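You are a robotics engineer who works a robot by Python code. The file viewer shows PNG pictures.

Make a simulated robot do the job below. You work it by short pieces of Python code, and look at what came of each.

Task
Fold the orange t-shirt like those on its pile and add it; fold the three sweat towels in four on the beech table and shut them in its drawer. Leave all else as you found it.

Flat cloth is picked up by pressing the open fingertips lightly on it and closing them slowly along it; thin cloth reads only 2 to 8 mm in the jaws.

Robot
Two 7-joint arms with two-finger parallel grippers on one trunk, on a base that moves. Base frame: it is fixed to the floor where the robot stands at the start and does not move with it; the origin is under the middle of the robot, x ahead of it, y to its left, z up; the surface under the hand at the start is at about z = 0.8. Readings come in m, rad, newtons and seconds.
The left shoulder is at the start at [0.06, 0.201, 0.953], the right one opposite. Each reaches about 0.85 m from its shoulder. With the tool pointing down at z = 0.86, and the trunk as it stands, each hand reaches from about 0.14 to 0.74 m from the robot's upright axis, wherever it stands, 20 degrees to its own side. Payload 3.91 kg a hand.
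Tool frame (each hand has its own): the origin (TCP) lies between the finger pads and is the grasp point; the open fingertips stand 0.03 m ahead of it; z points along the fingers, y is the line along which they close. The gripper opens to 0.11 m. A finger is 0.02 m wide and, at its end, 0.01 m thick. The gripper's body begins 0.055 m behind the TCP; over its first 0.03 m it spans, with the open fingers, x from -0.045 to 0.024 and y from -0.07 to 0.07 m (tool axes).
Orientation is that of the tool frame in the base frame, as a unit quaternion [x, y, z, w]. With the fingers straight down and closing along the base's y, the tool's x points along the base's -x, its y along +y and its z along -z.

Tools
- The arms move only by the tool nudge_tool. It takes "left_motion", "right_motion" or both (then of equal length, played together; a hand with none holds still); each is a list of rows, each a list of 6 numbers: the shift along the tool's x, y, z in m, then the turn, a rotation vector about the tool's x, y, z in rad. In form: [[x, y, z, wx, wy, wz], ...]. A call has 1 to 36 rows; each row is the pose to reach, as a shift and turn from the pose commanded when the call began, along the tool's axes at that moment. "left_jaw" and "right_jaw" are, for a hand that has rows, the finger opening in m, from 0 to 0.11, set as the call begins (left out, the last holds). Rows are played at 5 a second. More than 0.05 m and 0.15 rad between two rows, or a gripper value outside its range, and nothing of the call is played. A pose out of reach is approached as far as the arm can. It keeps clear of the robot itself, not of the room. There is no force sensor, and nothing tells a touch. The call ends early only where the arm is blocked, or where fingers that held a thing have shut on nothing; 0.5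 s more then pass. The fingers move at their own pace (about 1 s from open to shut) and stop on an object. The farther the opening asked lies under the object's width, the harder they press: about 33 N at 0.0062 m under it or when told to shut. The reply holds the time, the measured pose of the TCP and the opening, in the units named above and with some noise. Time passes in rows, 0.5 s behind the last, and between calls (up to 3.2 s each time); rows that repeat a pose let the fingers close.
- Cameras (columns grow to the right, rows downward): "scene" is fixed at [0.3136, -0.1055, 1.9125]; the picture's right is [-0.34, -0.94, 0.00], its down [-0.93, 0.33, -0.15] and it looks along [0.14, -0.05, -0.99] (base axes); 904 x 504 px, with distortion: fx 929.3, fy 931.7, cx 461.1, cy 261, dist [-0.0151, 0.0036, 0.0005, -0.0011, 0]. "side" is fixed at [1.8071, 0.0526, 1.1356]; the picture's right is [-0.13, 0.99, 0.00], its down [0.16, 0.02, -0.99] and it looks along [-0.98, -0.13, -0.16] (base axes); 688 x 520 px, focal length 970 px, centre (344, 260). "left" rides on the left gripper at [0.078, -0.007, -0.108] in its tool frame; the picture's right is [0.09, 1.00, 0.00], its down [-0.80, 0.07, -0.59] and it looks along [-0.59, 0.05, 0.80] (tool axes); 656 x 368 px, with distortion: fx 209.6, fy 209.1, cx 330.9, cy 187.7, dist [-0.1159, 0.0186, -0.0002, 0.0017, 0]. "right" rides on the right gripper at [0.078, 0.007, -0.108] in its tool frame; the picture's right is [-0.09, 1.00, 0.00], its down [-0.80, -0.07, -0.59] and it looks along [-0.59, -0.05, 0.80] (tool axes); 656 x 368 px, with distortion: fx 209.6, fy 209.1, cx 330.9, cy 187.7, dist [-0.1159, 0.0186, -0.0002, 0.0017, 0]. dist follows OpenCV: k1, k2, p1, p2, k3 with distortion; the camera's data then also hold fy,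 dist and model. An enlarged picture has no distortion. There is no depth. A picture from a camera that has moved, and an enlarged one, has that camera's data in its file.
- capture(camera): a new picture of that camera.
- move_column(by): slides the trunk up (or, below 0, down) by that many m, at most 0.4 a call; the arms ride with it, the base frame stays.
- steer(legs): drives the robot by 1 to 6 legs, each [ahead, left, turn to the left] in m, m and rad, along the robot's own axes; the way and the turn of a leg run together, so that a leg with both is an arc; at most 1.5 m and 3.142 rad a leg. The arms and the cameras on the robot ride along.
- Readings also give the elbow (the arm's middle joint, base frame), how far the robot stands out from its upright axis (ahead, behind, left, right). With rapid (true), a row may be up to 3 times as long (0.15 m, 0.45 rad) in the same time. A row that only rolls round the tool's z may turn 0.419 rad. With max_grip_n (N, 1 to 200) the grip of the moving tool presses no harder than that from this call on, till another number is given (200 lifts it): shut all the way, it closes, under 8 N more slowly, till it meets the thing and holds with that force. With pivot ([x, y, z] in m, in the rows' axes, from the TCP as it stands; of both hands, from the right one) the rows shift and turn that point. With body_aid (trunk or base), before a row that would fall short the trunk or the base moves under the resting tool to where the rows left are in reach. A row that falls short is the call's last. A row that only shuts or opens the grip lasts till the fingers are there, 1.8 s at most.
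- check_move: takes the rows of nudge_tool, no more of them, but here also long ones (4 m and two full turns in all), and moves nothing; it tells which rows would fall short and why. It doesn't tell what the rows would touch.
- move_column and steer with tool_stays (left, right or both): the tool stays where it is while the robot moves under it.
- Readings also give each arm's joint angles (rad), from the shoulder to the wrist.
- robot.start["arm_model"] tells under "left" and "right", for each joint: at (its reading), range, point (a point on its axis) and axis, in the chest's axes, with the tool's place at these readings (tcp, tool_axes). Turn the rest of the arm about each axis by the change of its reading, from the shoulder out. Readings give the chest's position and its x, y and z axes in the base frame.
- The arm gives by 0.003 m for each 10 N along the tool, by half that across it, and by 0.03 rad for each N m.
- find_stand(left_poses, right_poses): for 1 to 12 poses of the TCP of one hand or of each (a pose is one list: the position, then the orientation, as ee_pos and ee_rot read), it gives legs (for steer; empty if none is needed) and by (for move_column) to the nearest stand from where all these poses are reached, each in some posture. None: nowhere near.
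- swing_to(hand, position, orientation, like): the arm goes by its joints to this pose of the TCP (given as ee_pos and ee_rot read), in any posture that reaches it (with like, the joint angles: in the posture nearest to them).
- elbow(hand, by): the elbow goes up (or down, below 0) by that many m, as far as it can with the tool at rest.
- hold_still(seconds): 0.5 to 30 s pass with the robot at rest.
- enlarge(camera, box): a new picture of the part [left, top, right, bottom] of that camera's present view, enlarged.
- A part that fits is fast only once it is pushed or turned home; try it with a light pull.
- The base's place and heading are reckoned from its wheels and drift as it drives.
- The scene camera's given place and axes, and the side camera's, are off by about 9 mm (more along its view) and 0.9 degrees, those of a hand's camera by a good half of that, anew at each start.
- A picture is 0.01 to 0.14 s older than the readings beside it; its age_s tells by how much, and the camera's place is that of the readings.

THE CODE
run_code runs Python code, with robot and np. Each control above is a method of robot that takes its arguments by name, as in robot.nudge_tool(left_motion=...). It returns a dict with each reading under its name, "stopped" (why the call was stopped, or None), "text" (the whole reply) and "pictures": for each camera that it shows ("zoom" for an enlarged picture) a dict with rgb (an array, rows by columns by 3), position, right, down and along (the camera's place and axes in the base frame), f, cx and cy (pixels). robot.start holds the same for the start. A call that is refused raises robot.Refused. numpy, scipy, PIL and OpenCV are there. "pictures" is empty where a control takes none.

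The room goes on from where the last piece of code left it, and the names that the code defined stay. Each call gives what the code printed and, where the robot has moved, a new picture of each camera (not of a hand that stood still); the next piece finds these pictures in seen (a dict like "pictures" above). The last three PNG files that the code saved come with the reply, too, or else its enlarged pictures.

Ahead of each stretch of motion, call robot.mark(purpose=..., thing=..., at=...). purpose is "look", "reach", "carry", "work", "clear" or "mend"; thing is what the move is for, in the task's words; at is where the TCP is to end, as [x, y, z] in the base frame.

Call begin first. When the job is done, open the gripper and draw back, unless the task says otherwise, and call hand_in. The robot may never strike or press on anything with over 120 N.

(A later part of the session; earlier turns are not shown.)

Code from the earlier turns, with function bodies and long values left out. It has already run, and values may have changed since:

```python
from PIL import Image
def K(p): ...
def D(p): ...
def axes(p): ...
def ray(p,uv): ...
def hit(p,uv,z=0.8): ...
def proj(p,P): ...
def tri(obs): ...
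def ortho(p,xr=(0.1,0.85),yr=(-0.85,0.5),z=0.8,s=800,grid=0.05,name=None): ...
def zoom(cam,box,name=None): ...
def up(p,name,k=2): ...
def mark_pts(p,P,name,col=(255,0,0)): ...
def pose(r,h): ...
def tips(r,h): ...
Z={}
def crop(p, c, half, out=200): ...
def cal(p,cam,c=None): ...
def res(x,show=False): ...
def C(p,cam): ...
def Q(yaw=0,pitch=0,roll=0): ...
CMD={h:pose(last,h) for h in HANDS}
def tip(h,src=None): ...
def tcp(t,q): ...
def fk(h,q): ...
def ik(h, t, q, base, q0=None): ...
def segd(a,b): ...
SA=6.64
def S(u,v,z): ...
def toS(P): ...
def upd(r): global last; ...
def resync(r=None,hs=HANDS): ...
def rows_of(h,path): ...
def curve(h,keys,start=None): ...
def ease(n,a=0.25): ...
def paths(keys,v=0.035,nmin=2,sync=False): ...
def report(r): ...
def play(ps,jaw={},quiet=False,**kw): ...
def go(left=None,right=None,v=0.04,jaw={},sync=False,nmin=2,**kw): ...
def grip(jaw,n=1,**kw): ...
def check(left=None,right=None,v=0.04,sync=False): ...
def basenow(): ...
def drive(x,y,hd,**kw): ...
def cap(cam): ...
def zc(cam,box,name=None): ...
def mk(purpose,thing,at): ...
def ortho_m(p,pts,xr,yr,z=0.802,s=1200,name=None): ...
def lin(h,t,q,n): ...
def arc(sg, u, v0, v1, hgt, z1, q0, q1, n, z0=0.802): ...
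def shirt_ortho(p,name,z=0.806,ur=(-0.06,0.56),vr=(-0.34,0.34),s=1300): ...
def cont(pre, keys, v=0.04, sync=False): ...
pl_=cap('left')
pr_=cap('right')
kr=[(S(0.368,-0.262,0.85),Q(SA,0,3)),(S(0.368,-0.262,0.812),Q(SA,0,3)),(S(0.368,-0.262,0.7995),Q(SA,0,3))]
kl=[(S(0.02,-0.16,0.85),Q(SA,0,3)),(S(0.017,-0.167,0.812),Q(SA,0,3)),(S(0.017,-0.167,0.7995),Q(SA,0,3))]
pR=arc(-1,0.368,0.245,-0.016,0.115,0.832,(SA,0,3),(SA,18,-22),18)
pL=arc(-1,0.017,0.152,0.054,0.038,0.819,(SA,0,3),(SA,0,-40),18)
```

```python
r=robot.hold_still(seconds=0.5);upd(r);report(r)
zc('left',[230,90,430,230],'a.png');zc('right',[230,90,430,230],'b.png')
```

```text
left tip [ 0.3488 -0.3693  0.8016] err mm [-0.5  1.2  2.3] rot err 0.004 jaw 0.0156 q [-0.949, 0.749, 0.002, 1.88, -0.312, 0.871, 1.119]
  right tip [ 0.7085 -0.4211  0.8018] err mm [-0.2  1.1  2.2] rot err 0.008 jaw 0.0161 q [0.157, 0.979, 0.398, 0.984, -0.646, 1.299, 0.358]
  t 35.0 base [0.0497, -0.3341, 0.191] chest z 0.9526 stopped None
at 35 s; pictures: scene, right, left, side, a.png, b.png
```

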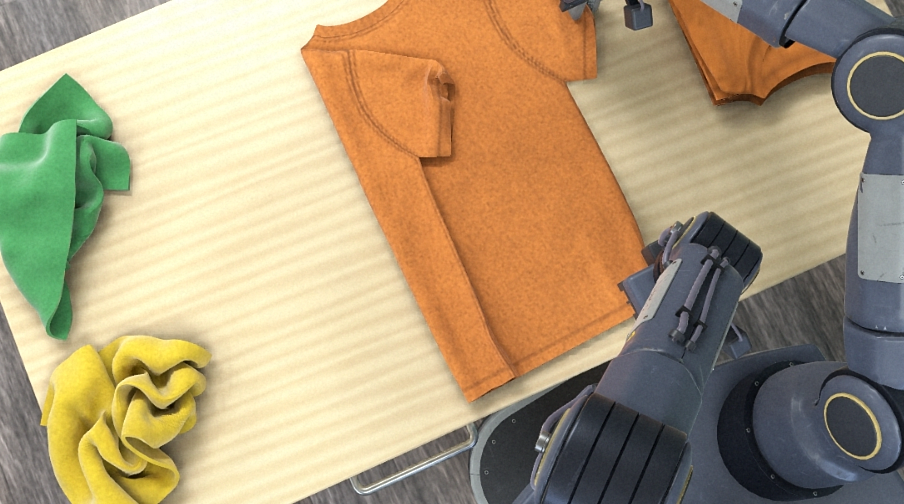

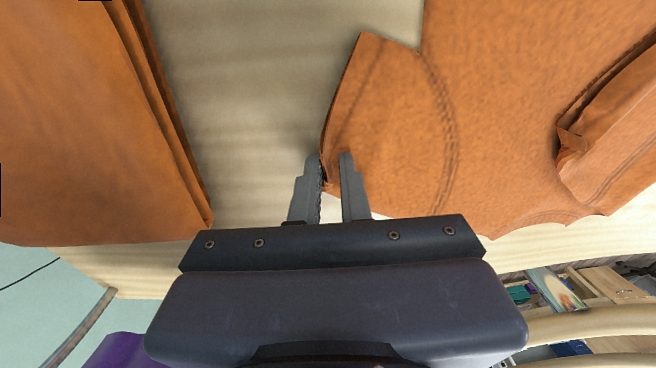

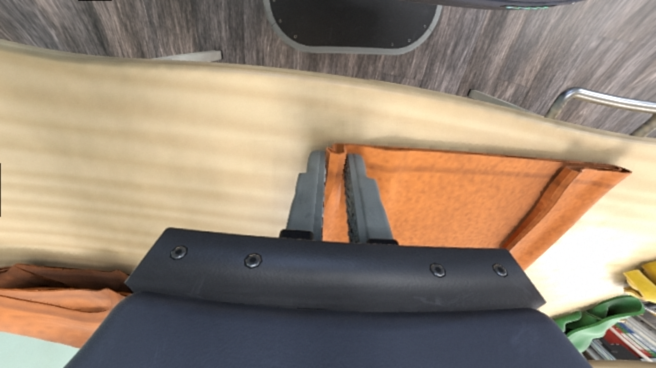

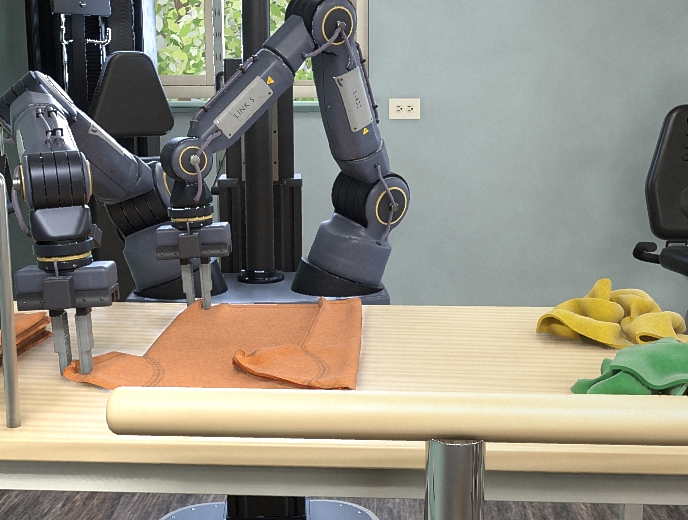

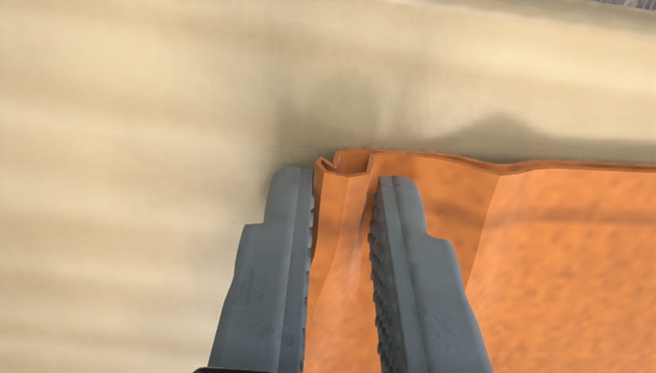

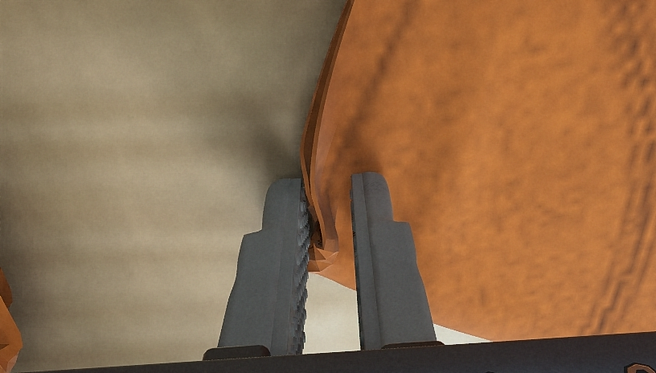

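```python
r=grip({'left':0,'right':0},max_grip_n=20)
if min(r['left_grip_width'],r['right_grip_width'])>0.002 and max(r['left_grip_width'],r['right_grip_width'])<0.012:
    mk('work','orange t-shirt',S(0.368,0.016,0.86))
    pR=arc(-1,0.368,0.244,-0.012,0.115,0.832,(SA,0,3),(SA,18,-22),18)
    pL=arc(-1,0.017,0.151,0.058,0.038,0.819,(SA,0,3),(SA,0,-40),18)
    r=play({'left':pL,'right':pR})
    sc=cap('scene');shirt_ortho(sc,'a.png');p=zc('left',[270,95,400,168],'b.png')
```

```text
left tip [ 0.3491 -0.3701  0.8021] err mm [-0.4  0.4  2.7] rot err 0.009 jaw 0.0035 q [-0.953, 0.749, 0.0, 1.88, -0.316, 0.869, 1.122]
  right tip [ 0.7085 -0.4216  0.8021] err mm [-0.2  0.7  2.5] rot err 0.006 jaw 0.0026 q [0.171, 0.984, 0.429, 0.984, -0.674, 1.307, 0.368]
  t 36.8 base [0.0497, -0.3342, 0.191] chest z 0.9527 stopped None
  left tip [ 0.338  -0.275   0.8189] err mm [-0.5  2.2 -0.1] rot err 0.004 jaw 0.0033 q [0.162, 0.407, 0.45, 2.356, 0.443, 0.408, -0.223]
  right tip [ 0.6784 -0.1647  0.8323] err mm [-0.6  2.4  0.3] rot err 0.004 jaw 0.0026 q [-0.552, 1.419, 0.199, 0.442, -0.972, 1.562, 0.838]
  t 40.8 base [0.0497, -0.3342, 0.191] chest z 0.9525 stopped None
at 41 s; pictures: scene, right, left, side, a.png, b.png
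```

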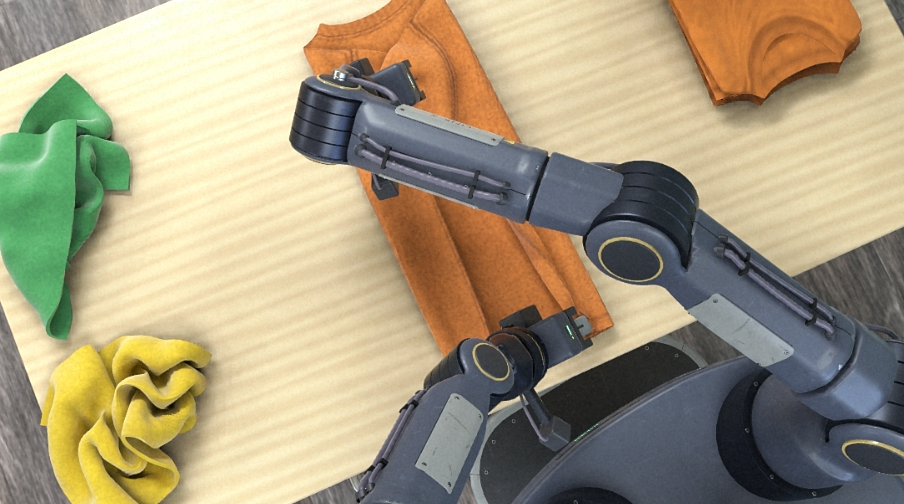

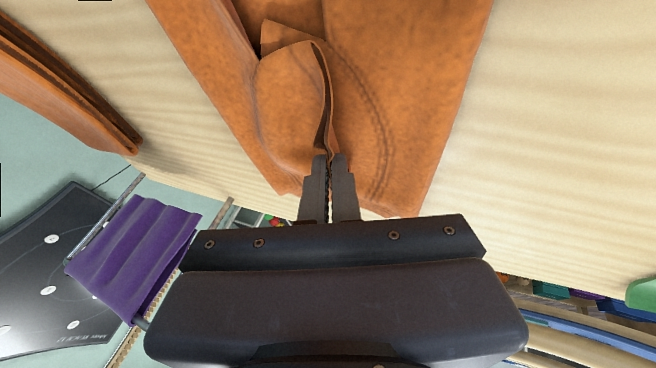

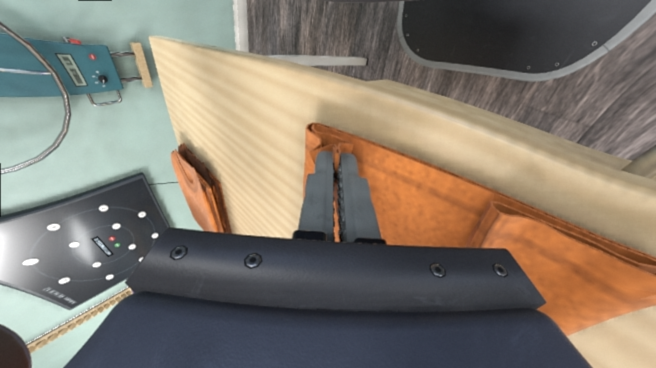

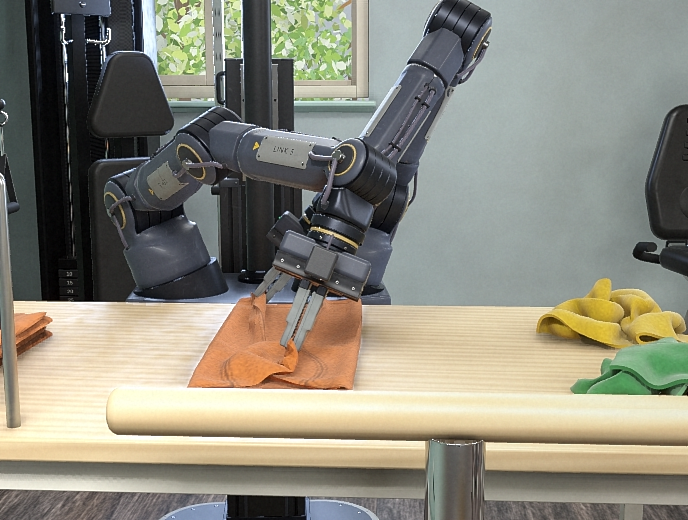

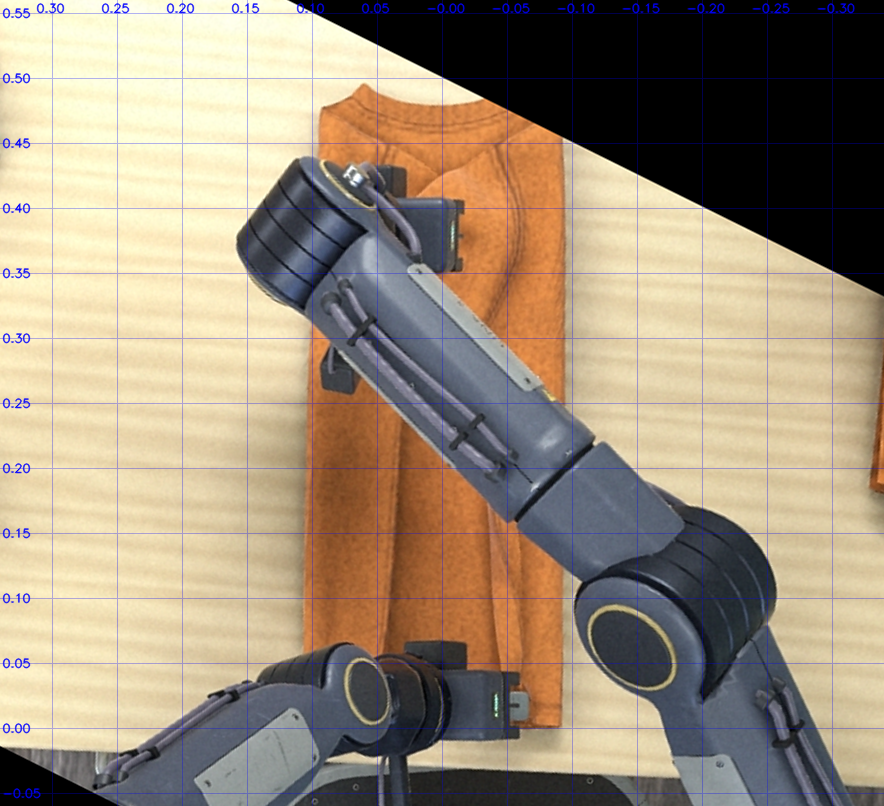

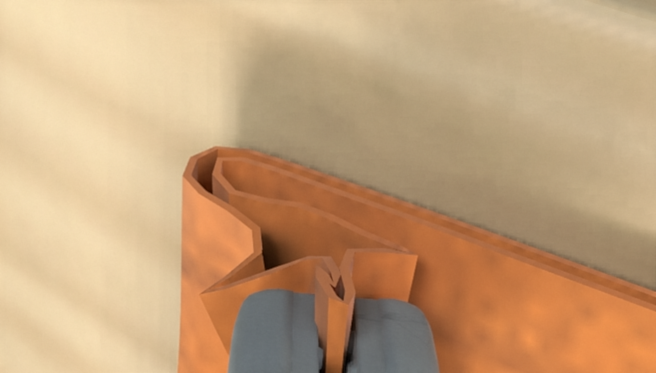

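```python
def QL(tilt=0,fwd=0,yaw=None): return Q((SA if yaw is None else yaw)-90,tilt,fwd)
def QR(tilt=0,fwd=0,yaw=None): return Q((SA if yaw is None else yaw)+90,tilt,-fwd)
b=basenow()
for u,z,fw in[(0.015,0.8,-3),(0.24,1.02,0),(0.44,0.835,12)]:
    a=ik('left',S(u,0.068,z),QL(10,fw),b,[-0.5,0.5,0,1.7,-0.3,1,-0.9]);c=ik('right',S(u,-0.058,z),QR(10,fw),b,[-0.5,0.5,0,1.7,-0.3,1,-0.9])
    print(a[0],round(a[1],4),c[0],round(c[1],4),round(segd(a[2],c[2]),3))
mk('clear','orange t-shirt',S(0.02,0.068,0.9))
pR=[(S(0.368,0.012,0.834),Q(SA,18,-22)),(S(0.368,0.018,0.838),Q(SA,18,-22)),(S(0.367,0.032,0.842),Q(SA,18,-20)),(S(0.366,0.048,0.850),Q(SA,18,-17)),(S(0.36,0.056,0.87),Q(SA,18,-13))]
pL=[(S(0.017,-0.054,0.821),Q(SA,0,-40)),(S(0.017,-0.046,0.827),Q(SA,0,-40)),(S(0.017,-0.033,0.832),Q(SA,0,-40)),(S(0.017,-0.015,0.838),Q(SA,0,-38)),(S(0.019,0.005,0.855),Q(SA,0,-34))]
ps=cont({'left':pL,'right':pR},{'left':[(S(0.025,0.06,0.895),Q(SA-30,4,-18)),(S(0.025,0.075,0.90),Q(SA-65,8,-6)),(S(0.02,0.068,0.87),QL(10,-3))],
 'right':[(S(0.29,0.0,0.92),Q(SA+25,12,-5)),(S(0.14,-0.07,0.92),Q(SA+62,10,0)),(S(0.02,-0.058,0.87),QR(10,-3))]},sync=True)
print(len(ps['left']),robot.check_move(left_motion=rows_of('left',ps['left']),right_motion=rows_of('right',ps['right']))['text'])
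```

```text
[-0.2584  0.2921 -0.0342  2.2795 -0.2375  0.6908 -1.2207] 0.0 [-0.609   0.4975  0.0242  2.1796 -0.2196  0.611  -0.6725] 0.0 0.136
[-0.2869  0.5741  0.0403  1.0664 -0.1845  1.5721 -1.3153] 0.0 [-0.4588  0.65    0.0409  1.0462 -0.1848  1.5204 -0.9889] 0.0 0.136
[-0.1408  1.2328  0.0633  0.4443 -0.2555  1.3027 -1.4569] 0.0 [-0.2569  1.2456  0.0211  0.4962 -0.2728  1.2427 -1.1859] 0.0 0.136
21 every row is in reach
at 41 s; pictures: scene, side
```

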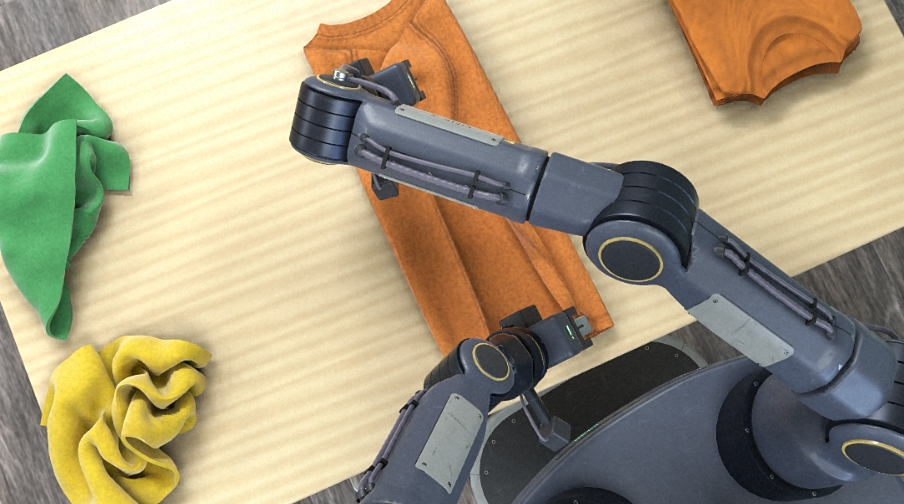

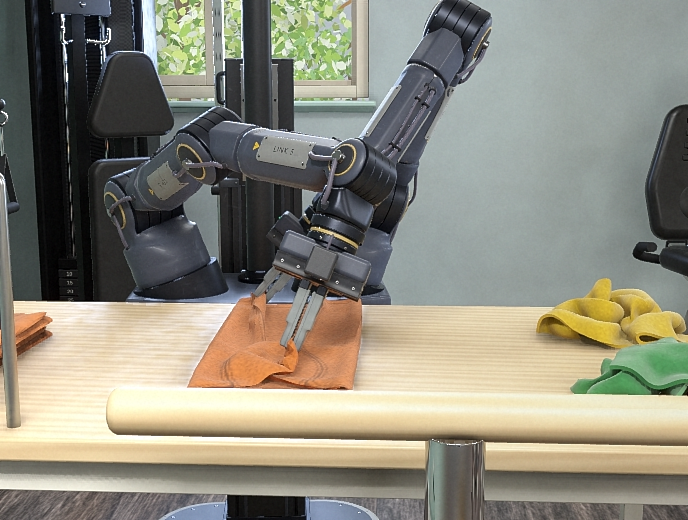

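```python
ps=cont({'left':pL,'right':pR},{'left':[(S(0.025,0.06,0.895),Q(SA-30,4,-18)),(S(0.025,0.075,0.90),Q(SA-65,8,-3)),(S(0.02,0.068,0.86),QL(10,3))],
 'right':[(S(0.29,0.0,0.92),Q(SA+25,12,-5)),(S(0.14,-0.07,0.92),Q(SA+62,10,-3)),(S(0.02,-0.058,0.86),QR(10,3))]},sync=True)
r=play(ps,{'left':0.036,'right':0.036},max_grip_n=200)
sc=cap('scene');shirt_ortho(sc,'a.png')
shirt_ortho(cap('left'),'b.png',ur=(-0.08,0.3),vr=(-0.2,0.2),s=1600);shirt_ortho(cap('right'),'c.png',ur=(-0.08,0.3),vr=(-0.2,0.2),s=1600)
```

```text
left tip [ 0.3271 -0.1514  0.8592] err mm [ 0.3  0.4 -0.8] rot err 0.002 jaw 0.0363 q [0.122, 0.075, 0.445, 2.274, -0.281, 0.836, -1.133]
  right tip [ 0.3412 -0.2761  0.8608] err mm [-0.3  0.8  0.8] rot err 0.003 jaw 0.0356 q [-0.021, 0.466, 0.878, 2.154, -0.682, 0.904, -0.157]
  t 46.2 base [0.0497, -0.3342, 0.191] chest z 0.9528 stopped None
at 46 s; pictures: scene, right, left, side, a.png, b.png, c.png
```

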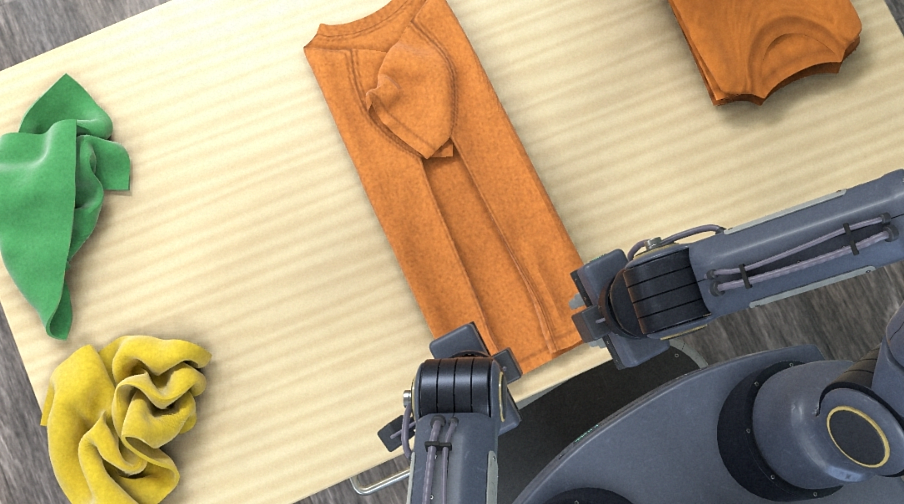

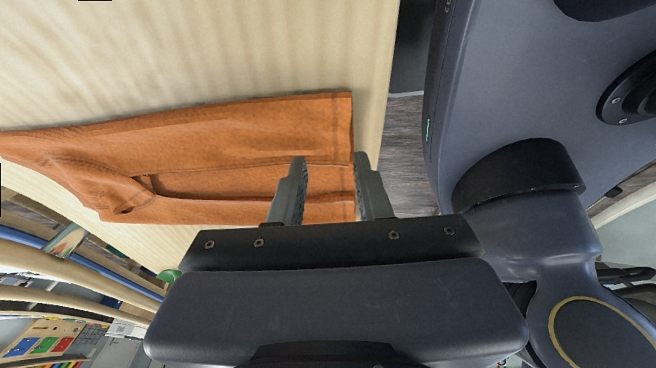

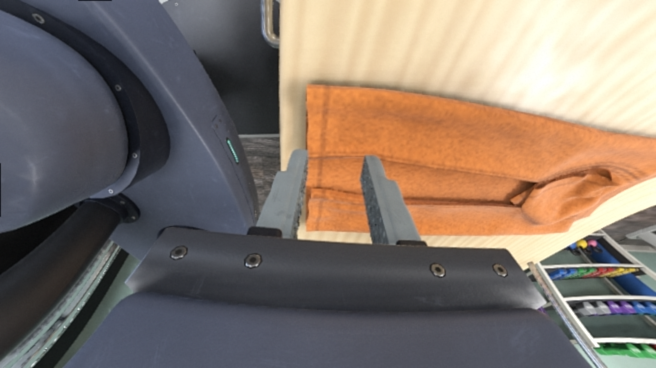

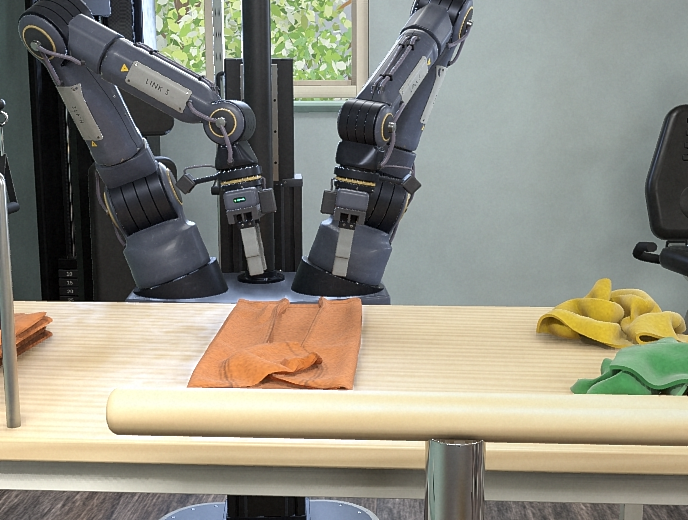

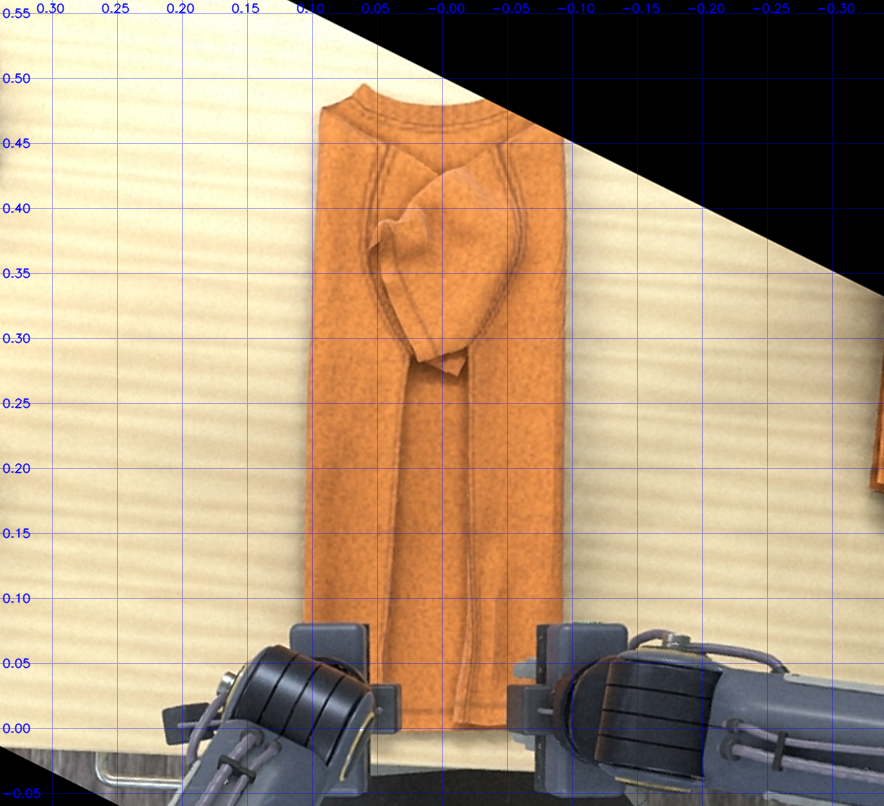

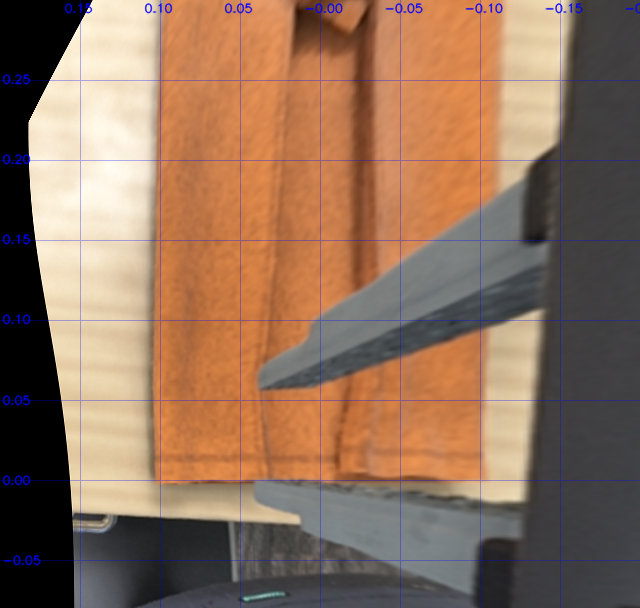

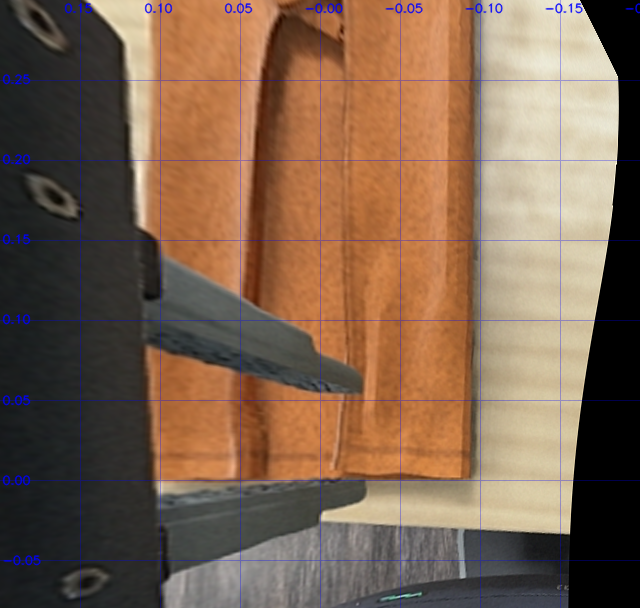

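```python
def slowclose(spec,extra=2):
    # spec: hand -> (world shift of the tip while the jaws close, jaw travel)
    n=int(np.ceil(max(t for _,t in spec.values())/0.0032));ps={}
    for h,(d,tr) in spec.items():
        t0=tip(h);ps[h]=[(t0+np.array(d)*np.clip((i+0.3)*0.0032/tr,0,1),CMD[h][1]) for i in range(n+extra-1)]
    return play(ps,{h:0 for h in spec},max_grip_n=7)
U=S(1,0,0)-S(0,0,0)
mk('reach','orange t-shirt',S(0.018,0.068,0.83))
r=go([(S(0.017,0.068,0.822),QL(10,5)),(S(0.017,0.068,0.8008),QL(10,5))],[(S(0.018,-0.056,0.822),QR(10,5)),(S(0.018,-0.056,0.8008),QR(10,5))],v=0.016,sync=True,jaw={'left':0.044,'right':0.044})
a=zc('left',[230,90,430,230]);b=zc('right',[230,90,430,230])
r=slowclose({'left':(U*0.018,0.038),'right':(U*0.018,0.038)})
c=zc('left',[230,90,430,230]);d=zc('right',[230,90,430,230])
def sheet(ps,name,cols=2):
    ims=[p['rgb'] if isinstance(p,dict) else p for p in ps];h=max(i.shape[0] for i in ims);w=max(i.shape[1] for i in ims)
    out=np.zeros((h*int(np.ceil(len(ims)/cols)),w*cols,3),np.uint8)
    for k,i in enumerate(ims): out[k//cols*h:k//cols*h+i.shape[0],k%cols*w:k%cols*w+i.shape[1]]=i
    Image.fromarray(out).save(name)
sheet([a,b,c,d],'a.png')
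```

```text
left tip [ 0.3238 -0.1521  0.8043] err mm [-0.1 -0.   3.5] rot err 0.001 jaw 0.044 q [0.11, 0.208, 0.379, 2.389, -0.483, 0.583, -0.981]
  right tip [ 0.3384 -0.2744  0.8043] err mm [-0.8  0.8  3.5] rot err 0.003 jaw 0.0436 q [-0.138, 0.576, 0.703, 2.248, -0.925, 0.726, 0.054]
  t 47.5 base [0.0497, -0.3342, 0.191] chest z 0.9534 stopped None
  left tip [ 0.341  -0.1505  0.8045] err mm [-0.8 -0.6  3.7] rot err 0.006 jaw 0.0099 q [0.101, 0.25, 0.37, 2.334, -0.503, 0.604, -0.974]
  right tip [ 0.3554 -0.2716  0.8045] err mm [-1.6  1.4  3.7] rot err 0.005 jaw 0.0057 q [-0.108, 0.595, 0.696, 2.203, -0.918, 0.742, -0.007]
  t 51.6 base [0.0497, -0.3342, 0.191] chest z 0.9529 stopped None
at 52 s; pictures: scene, right, left, side, a.png
```

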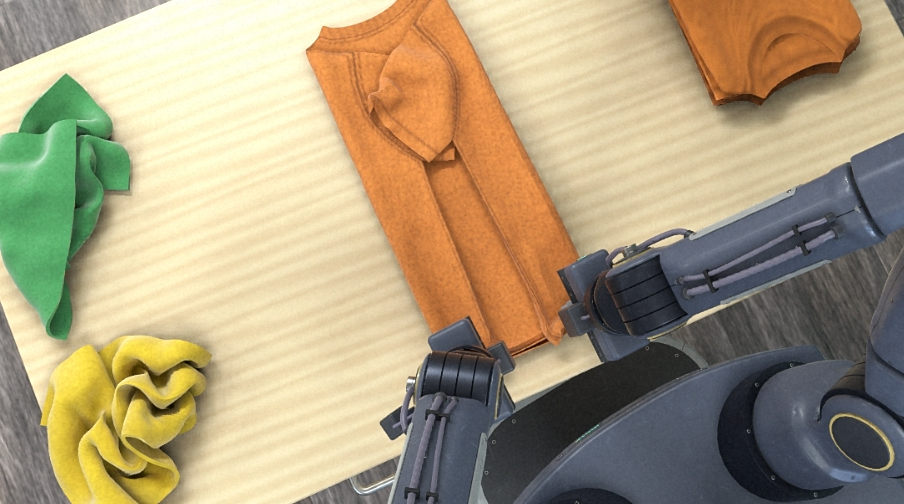

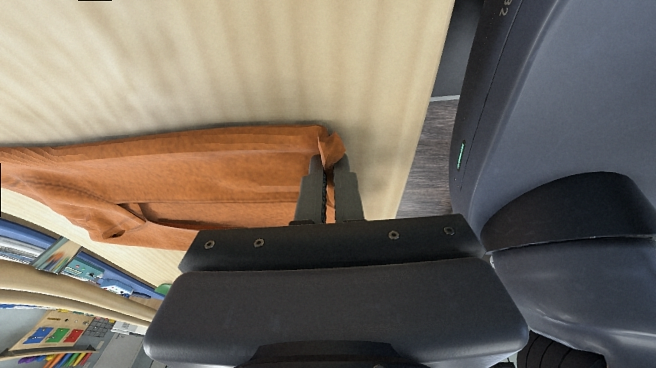

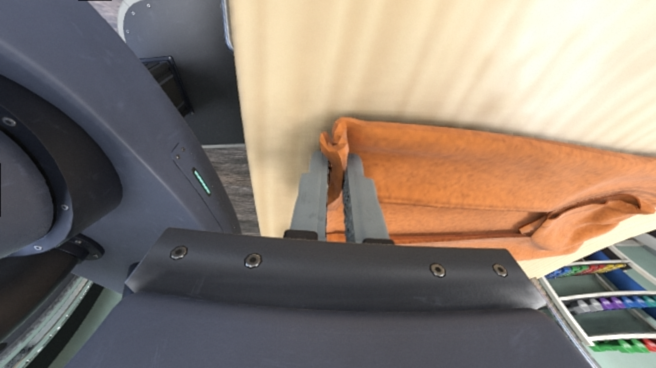

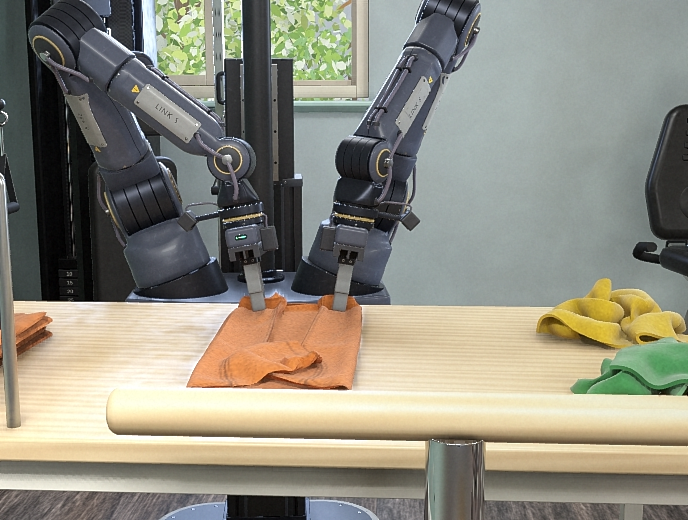

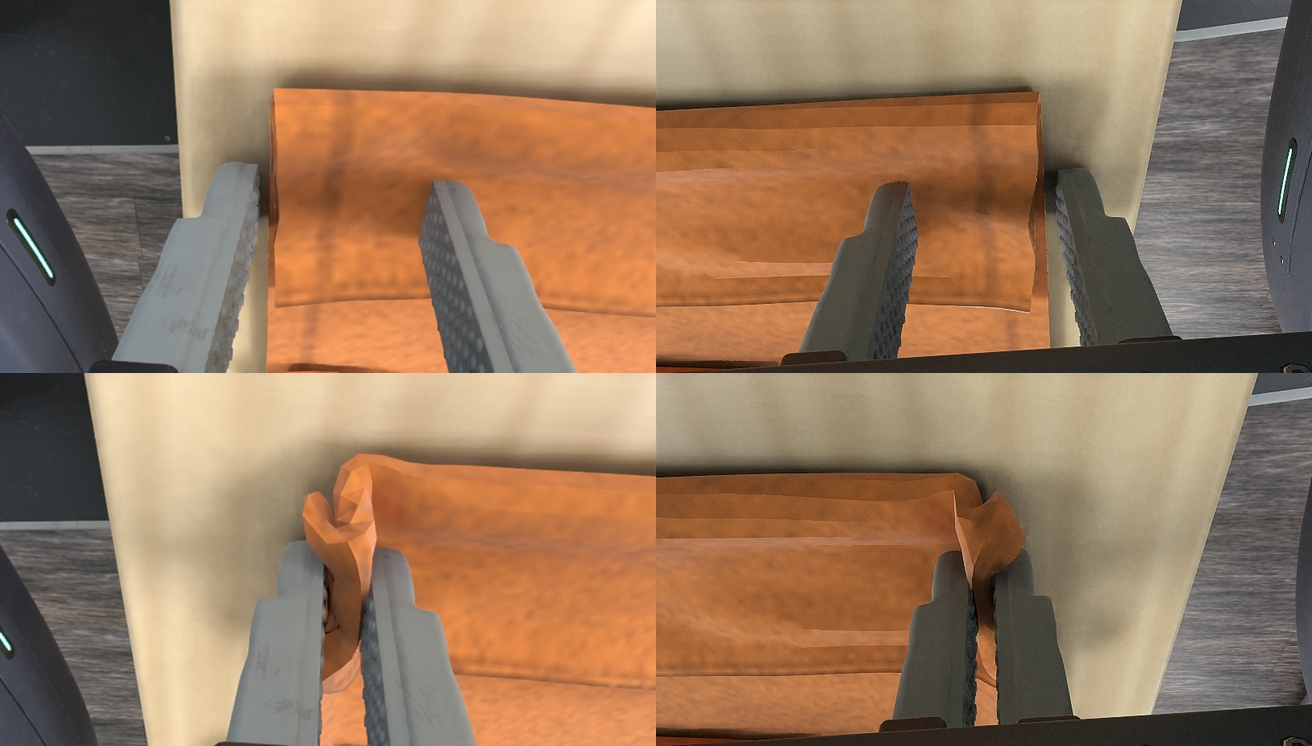

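```python
def farc(u0,u1,v0,v1,hgt,z0,z1,qf,n):
    out=[];uc=(u0+u1)/2;a=(u0-u1)/2
    for f in ease(n,0.2):
        th=np.pi*f
        out.append((S(uc+a*np.cos(th),v0+(v1-v0)*f,z0+hgt*np.sin(th)**1.15+(z1-z0)*f),qf(f)))
    return out
fw=lambda f: np.interp(f,[0,0.35,0.6,0.85,1],[5,-8,-8,6,7])
pL=farc(0.035,0.424,0.068,0.063,0.15,0.804,0.836,lambda f:QL(10,fw(f)),22)
pR=farc(0.036,0.424,-0.056,-0.061,0.15,0.804,0.836,lambda f:QR(10,fw(f)),22)
t=robot.check_move(left_motion=rows_of('left',pL),right_motion=rows_of('right',pR))['text'];print(t)
if t.startswith('every'):
    mk('work','orange t-shirt',S(0.424,0.063,0.866))
    r=play({'left':pL,'right':pR},{'left':0,'right':0},max_grip_n=20)
    sc=cap('scene');shirt_ortho(sc,'a.png')
    sheet([zc('left',[150,40,480,230]),zc('right',[180,40,510,230])],'b.png')
```

```text
every row is in reach
  left tip [ 0.7291 -0.1103  0.8354] err mm [ 0.4 -0.2 -0.6] rot err 0.007 jaw 0.0055 q [-0.082, 1.229, 0.351, 0.454, -0.518, 1.417, -1.393]
  right tip [ 0.743  -0.2331  0.8366] err mm [-0.   0.1  0.6] rot err 0.003 jaw 0.0048 q [-0.126, 1.274, 0.632, 0.503, -0.827, 1.407, -1.061]
  t 57.0 base [0.0497, -0.3342, 0.191] chest z 0.9522 stopped None
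at 57 s; pictures: scene, right, left, side, a.png, b.png
```

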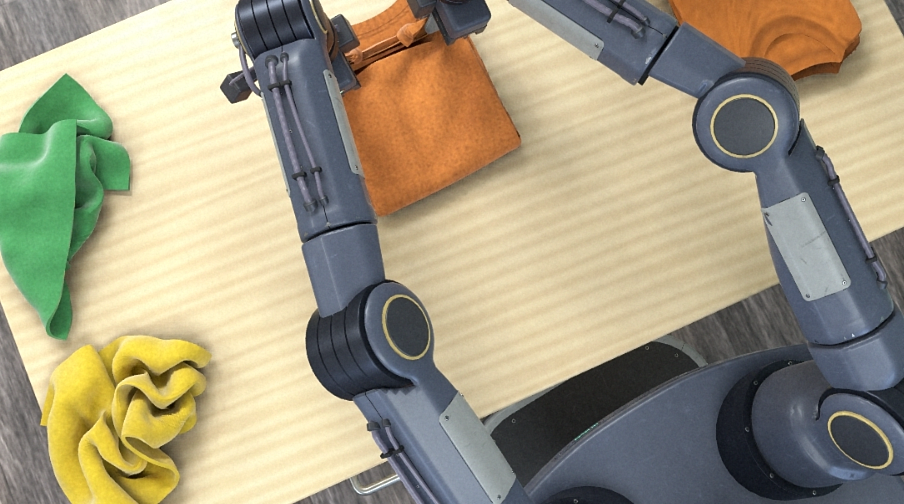

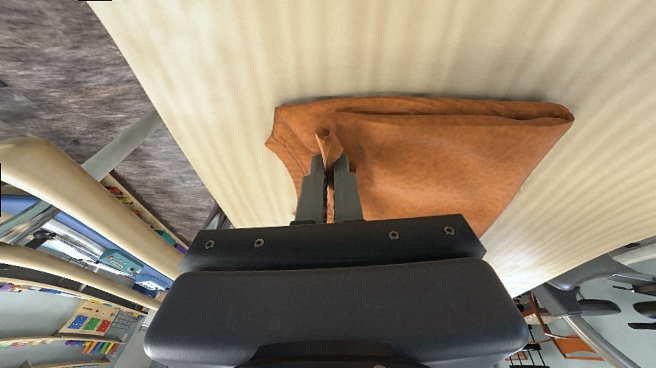

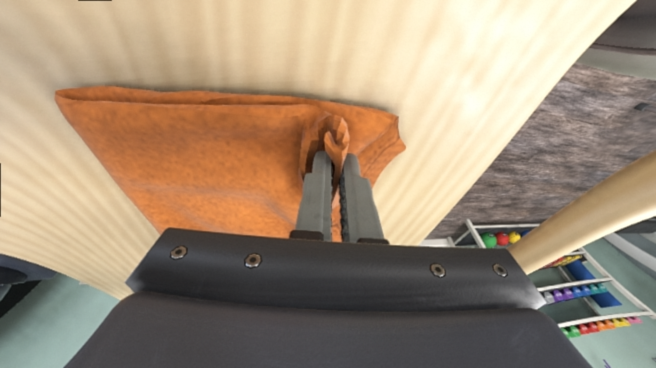

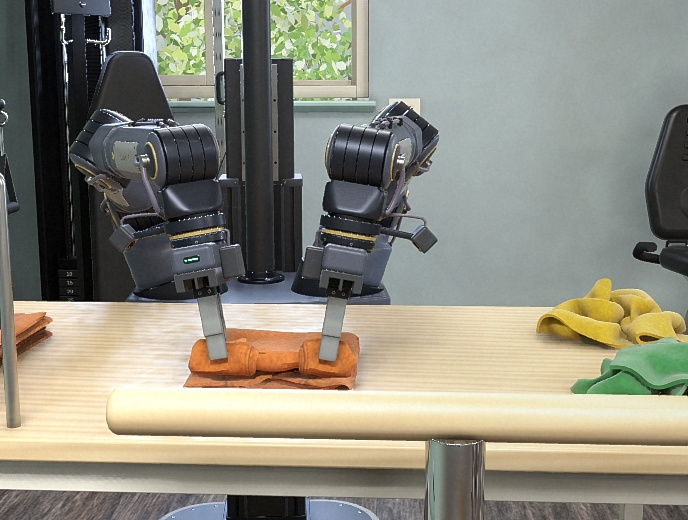

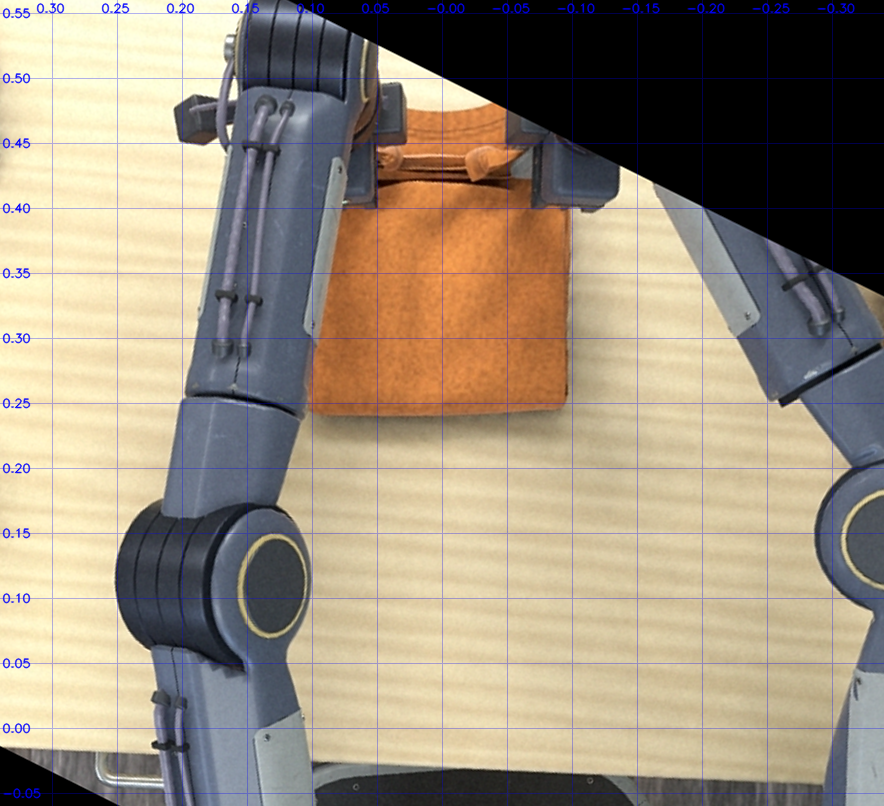

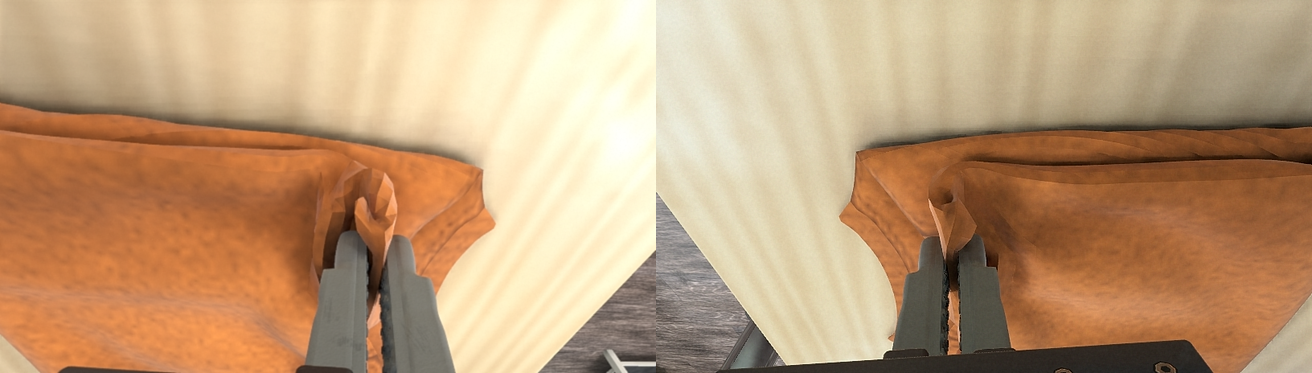

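```python
mk('clear','orange t-shirt',S(0.44,0.063,0.91))
seq=[(0.424,0.837,7),(0.426,0.838,7),(0.432,0.838,8),(0.444,0.838,11),(0.456,0.840,15),(0.462,0.850,17),(0.458,0.868,16),(0.445,0.885,13)]
r=play({'left':[(S(u,0.063,z),QL(10,f)) for u,z,f in seq],'right':[(S(u,-0.061,z),QR(10,f)) for u,z,f in seq]},{'left':0.036,'right':0.036},max_grip_n=200)
sheet([zc('left',[150,40,480,230]),zc('right',[180,40,510,230]),zc('side',[170,290,380,400]),zc('scene',[290,0,540,140])],'b.png')
```

```text
left tip [ 0.7502 -0.1074  0.8841] err mm [ 0.6  0.3 -0.9] rot err 0.001 jaw 0.0356 q [-0.124, 1.206, 0.342, 0.36, -0.522, 1.422, -1.408]
  right tip [ 0.7635 -0.2304  0.8863] err mm [-0.4  0.5  1.3] rot err 0.007 jaw 0.0359 q [-0.18, 1.25, 0.649, 0.403, -0.885, 1.424, -1.084]
  t 59.2 base [0.0497, -0.3342, 0.191] chest z 0.952 stopped None
at 59 s; pictures: scene, right, left, side, b.png
```

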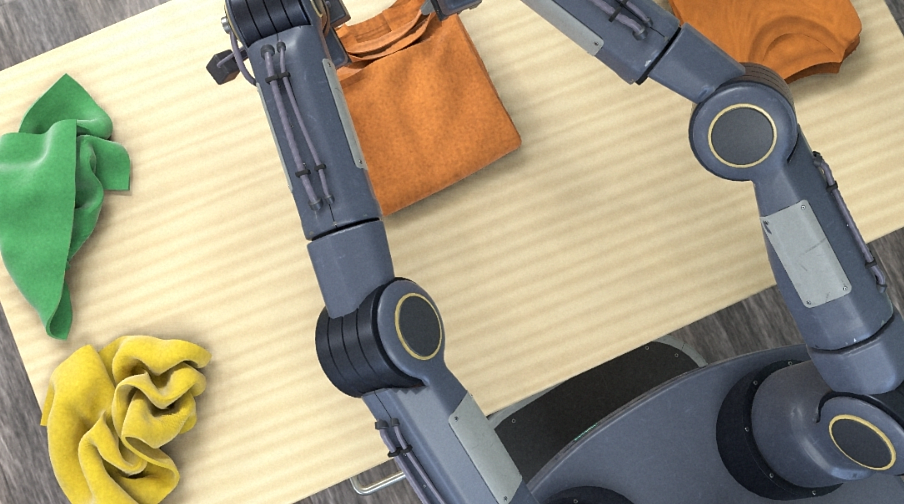

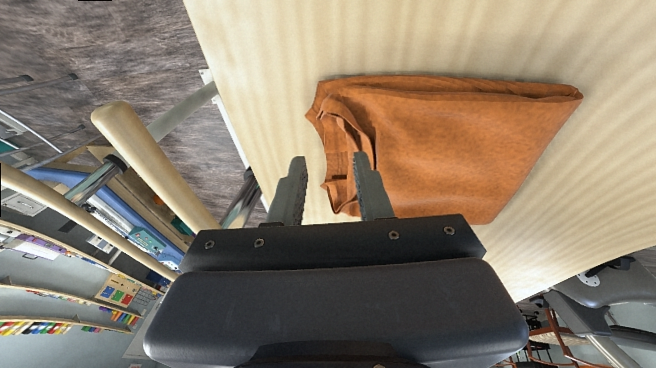

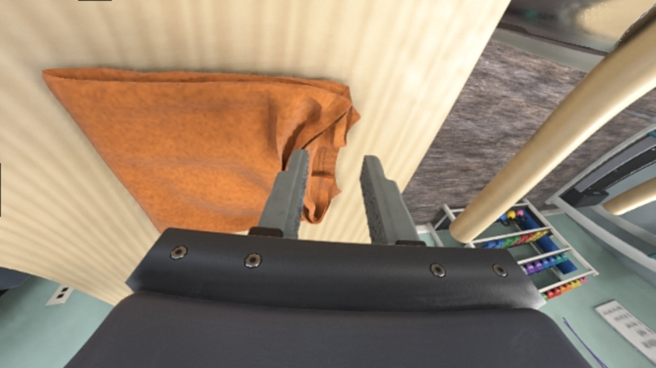

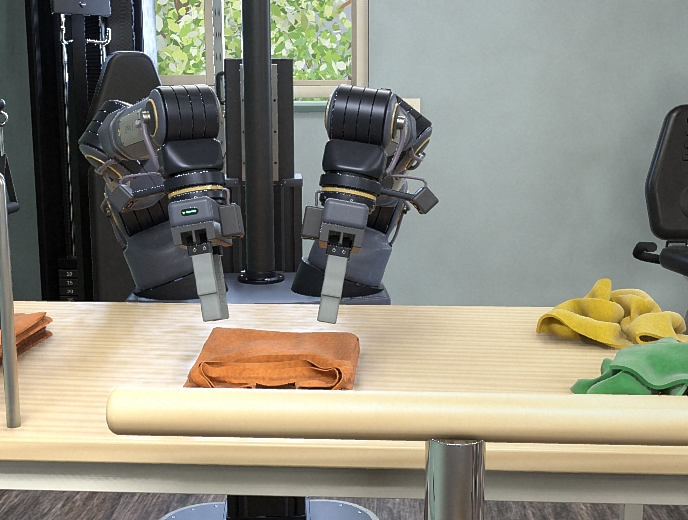

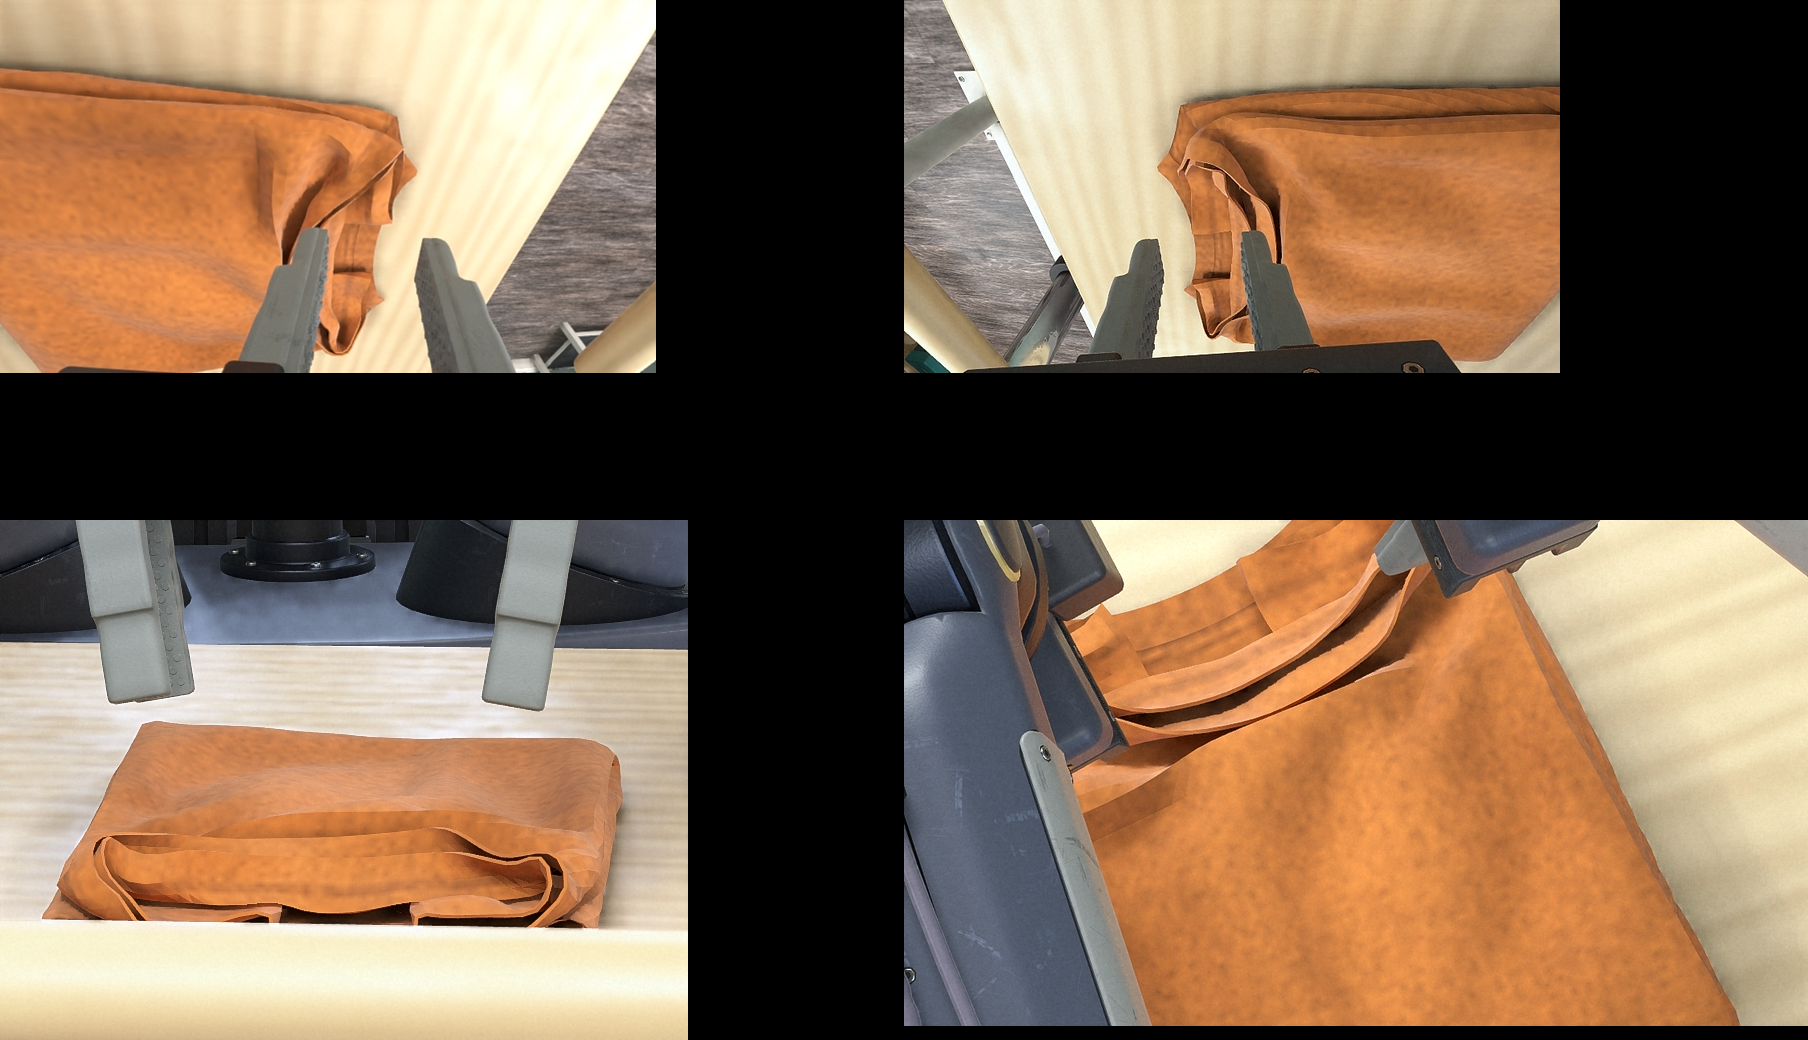

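```python
ps_=zc('side',[170,290,380,400]);pc_=zc('scene',[290,0,540,140])
def hit_u(p,uv,u):
    d=ray(p,uv);o=p['position'];t=(u-(toS(o)[0,0]))/(d@U);X=o+d*t[:,None];return np.c_[toS(X),X[:,2]]
print('curl edge',toS(hit(pc_,[(380,175),(390,140)],0.835)),'ridge',toS(hit(pc_,[(400,178)],0.835)))
print(hit_u(ps_,[(330,316),(330,335)],0.425),hit_u(ps_,[(400,293)],0.41),hit_u(ps_,[(330,390),(450,385)],0.455))
print('fold top',hit_u(ps_,[(150,203),(400,220),(600,222)],0.25))
shirt_ortho(cap('left'),'a.png',z=0.82,ur=(0.18,0.52),vr=(-0.15,0.15),s=1600);shirt_ortho(cap('right'),'b.png',z=0.82,ur=(0.18,0.52),vr=(-0.15,0.15),s=1600)
```

```text
curl edge [[ 0.4141 -0.0056]
 [ 0.4236 -0.014 ]] ridge [[ 0.4102 -0.0112]]
[[ 0.425  -0.0012  0.8306]
 [ 0.425  -0.0013  0.8237]] [[0.41   0.0225 0.8348]] [[0.455  0.0011 0.8128]
 [0.455  0.0424 0.8146]]
fold top [[ 0.25   -0.0897  0.8285]
 [ 0.25    0.0119  0.8215]
 [ 0.25    0.0932  0.8206]]
at 59 s; pictures: a.png, b.png
```

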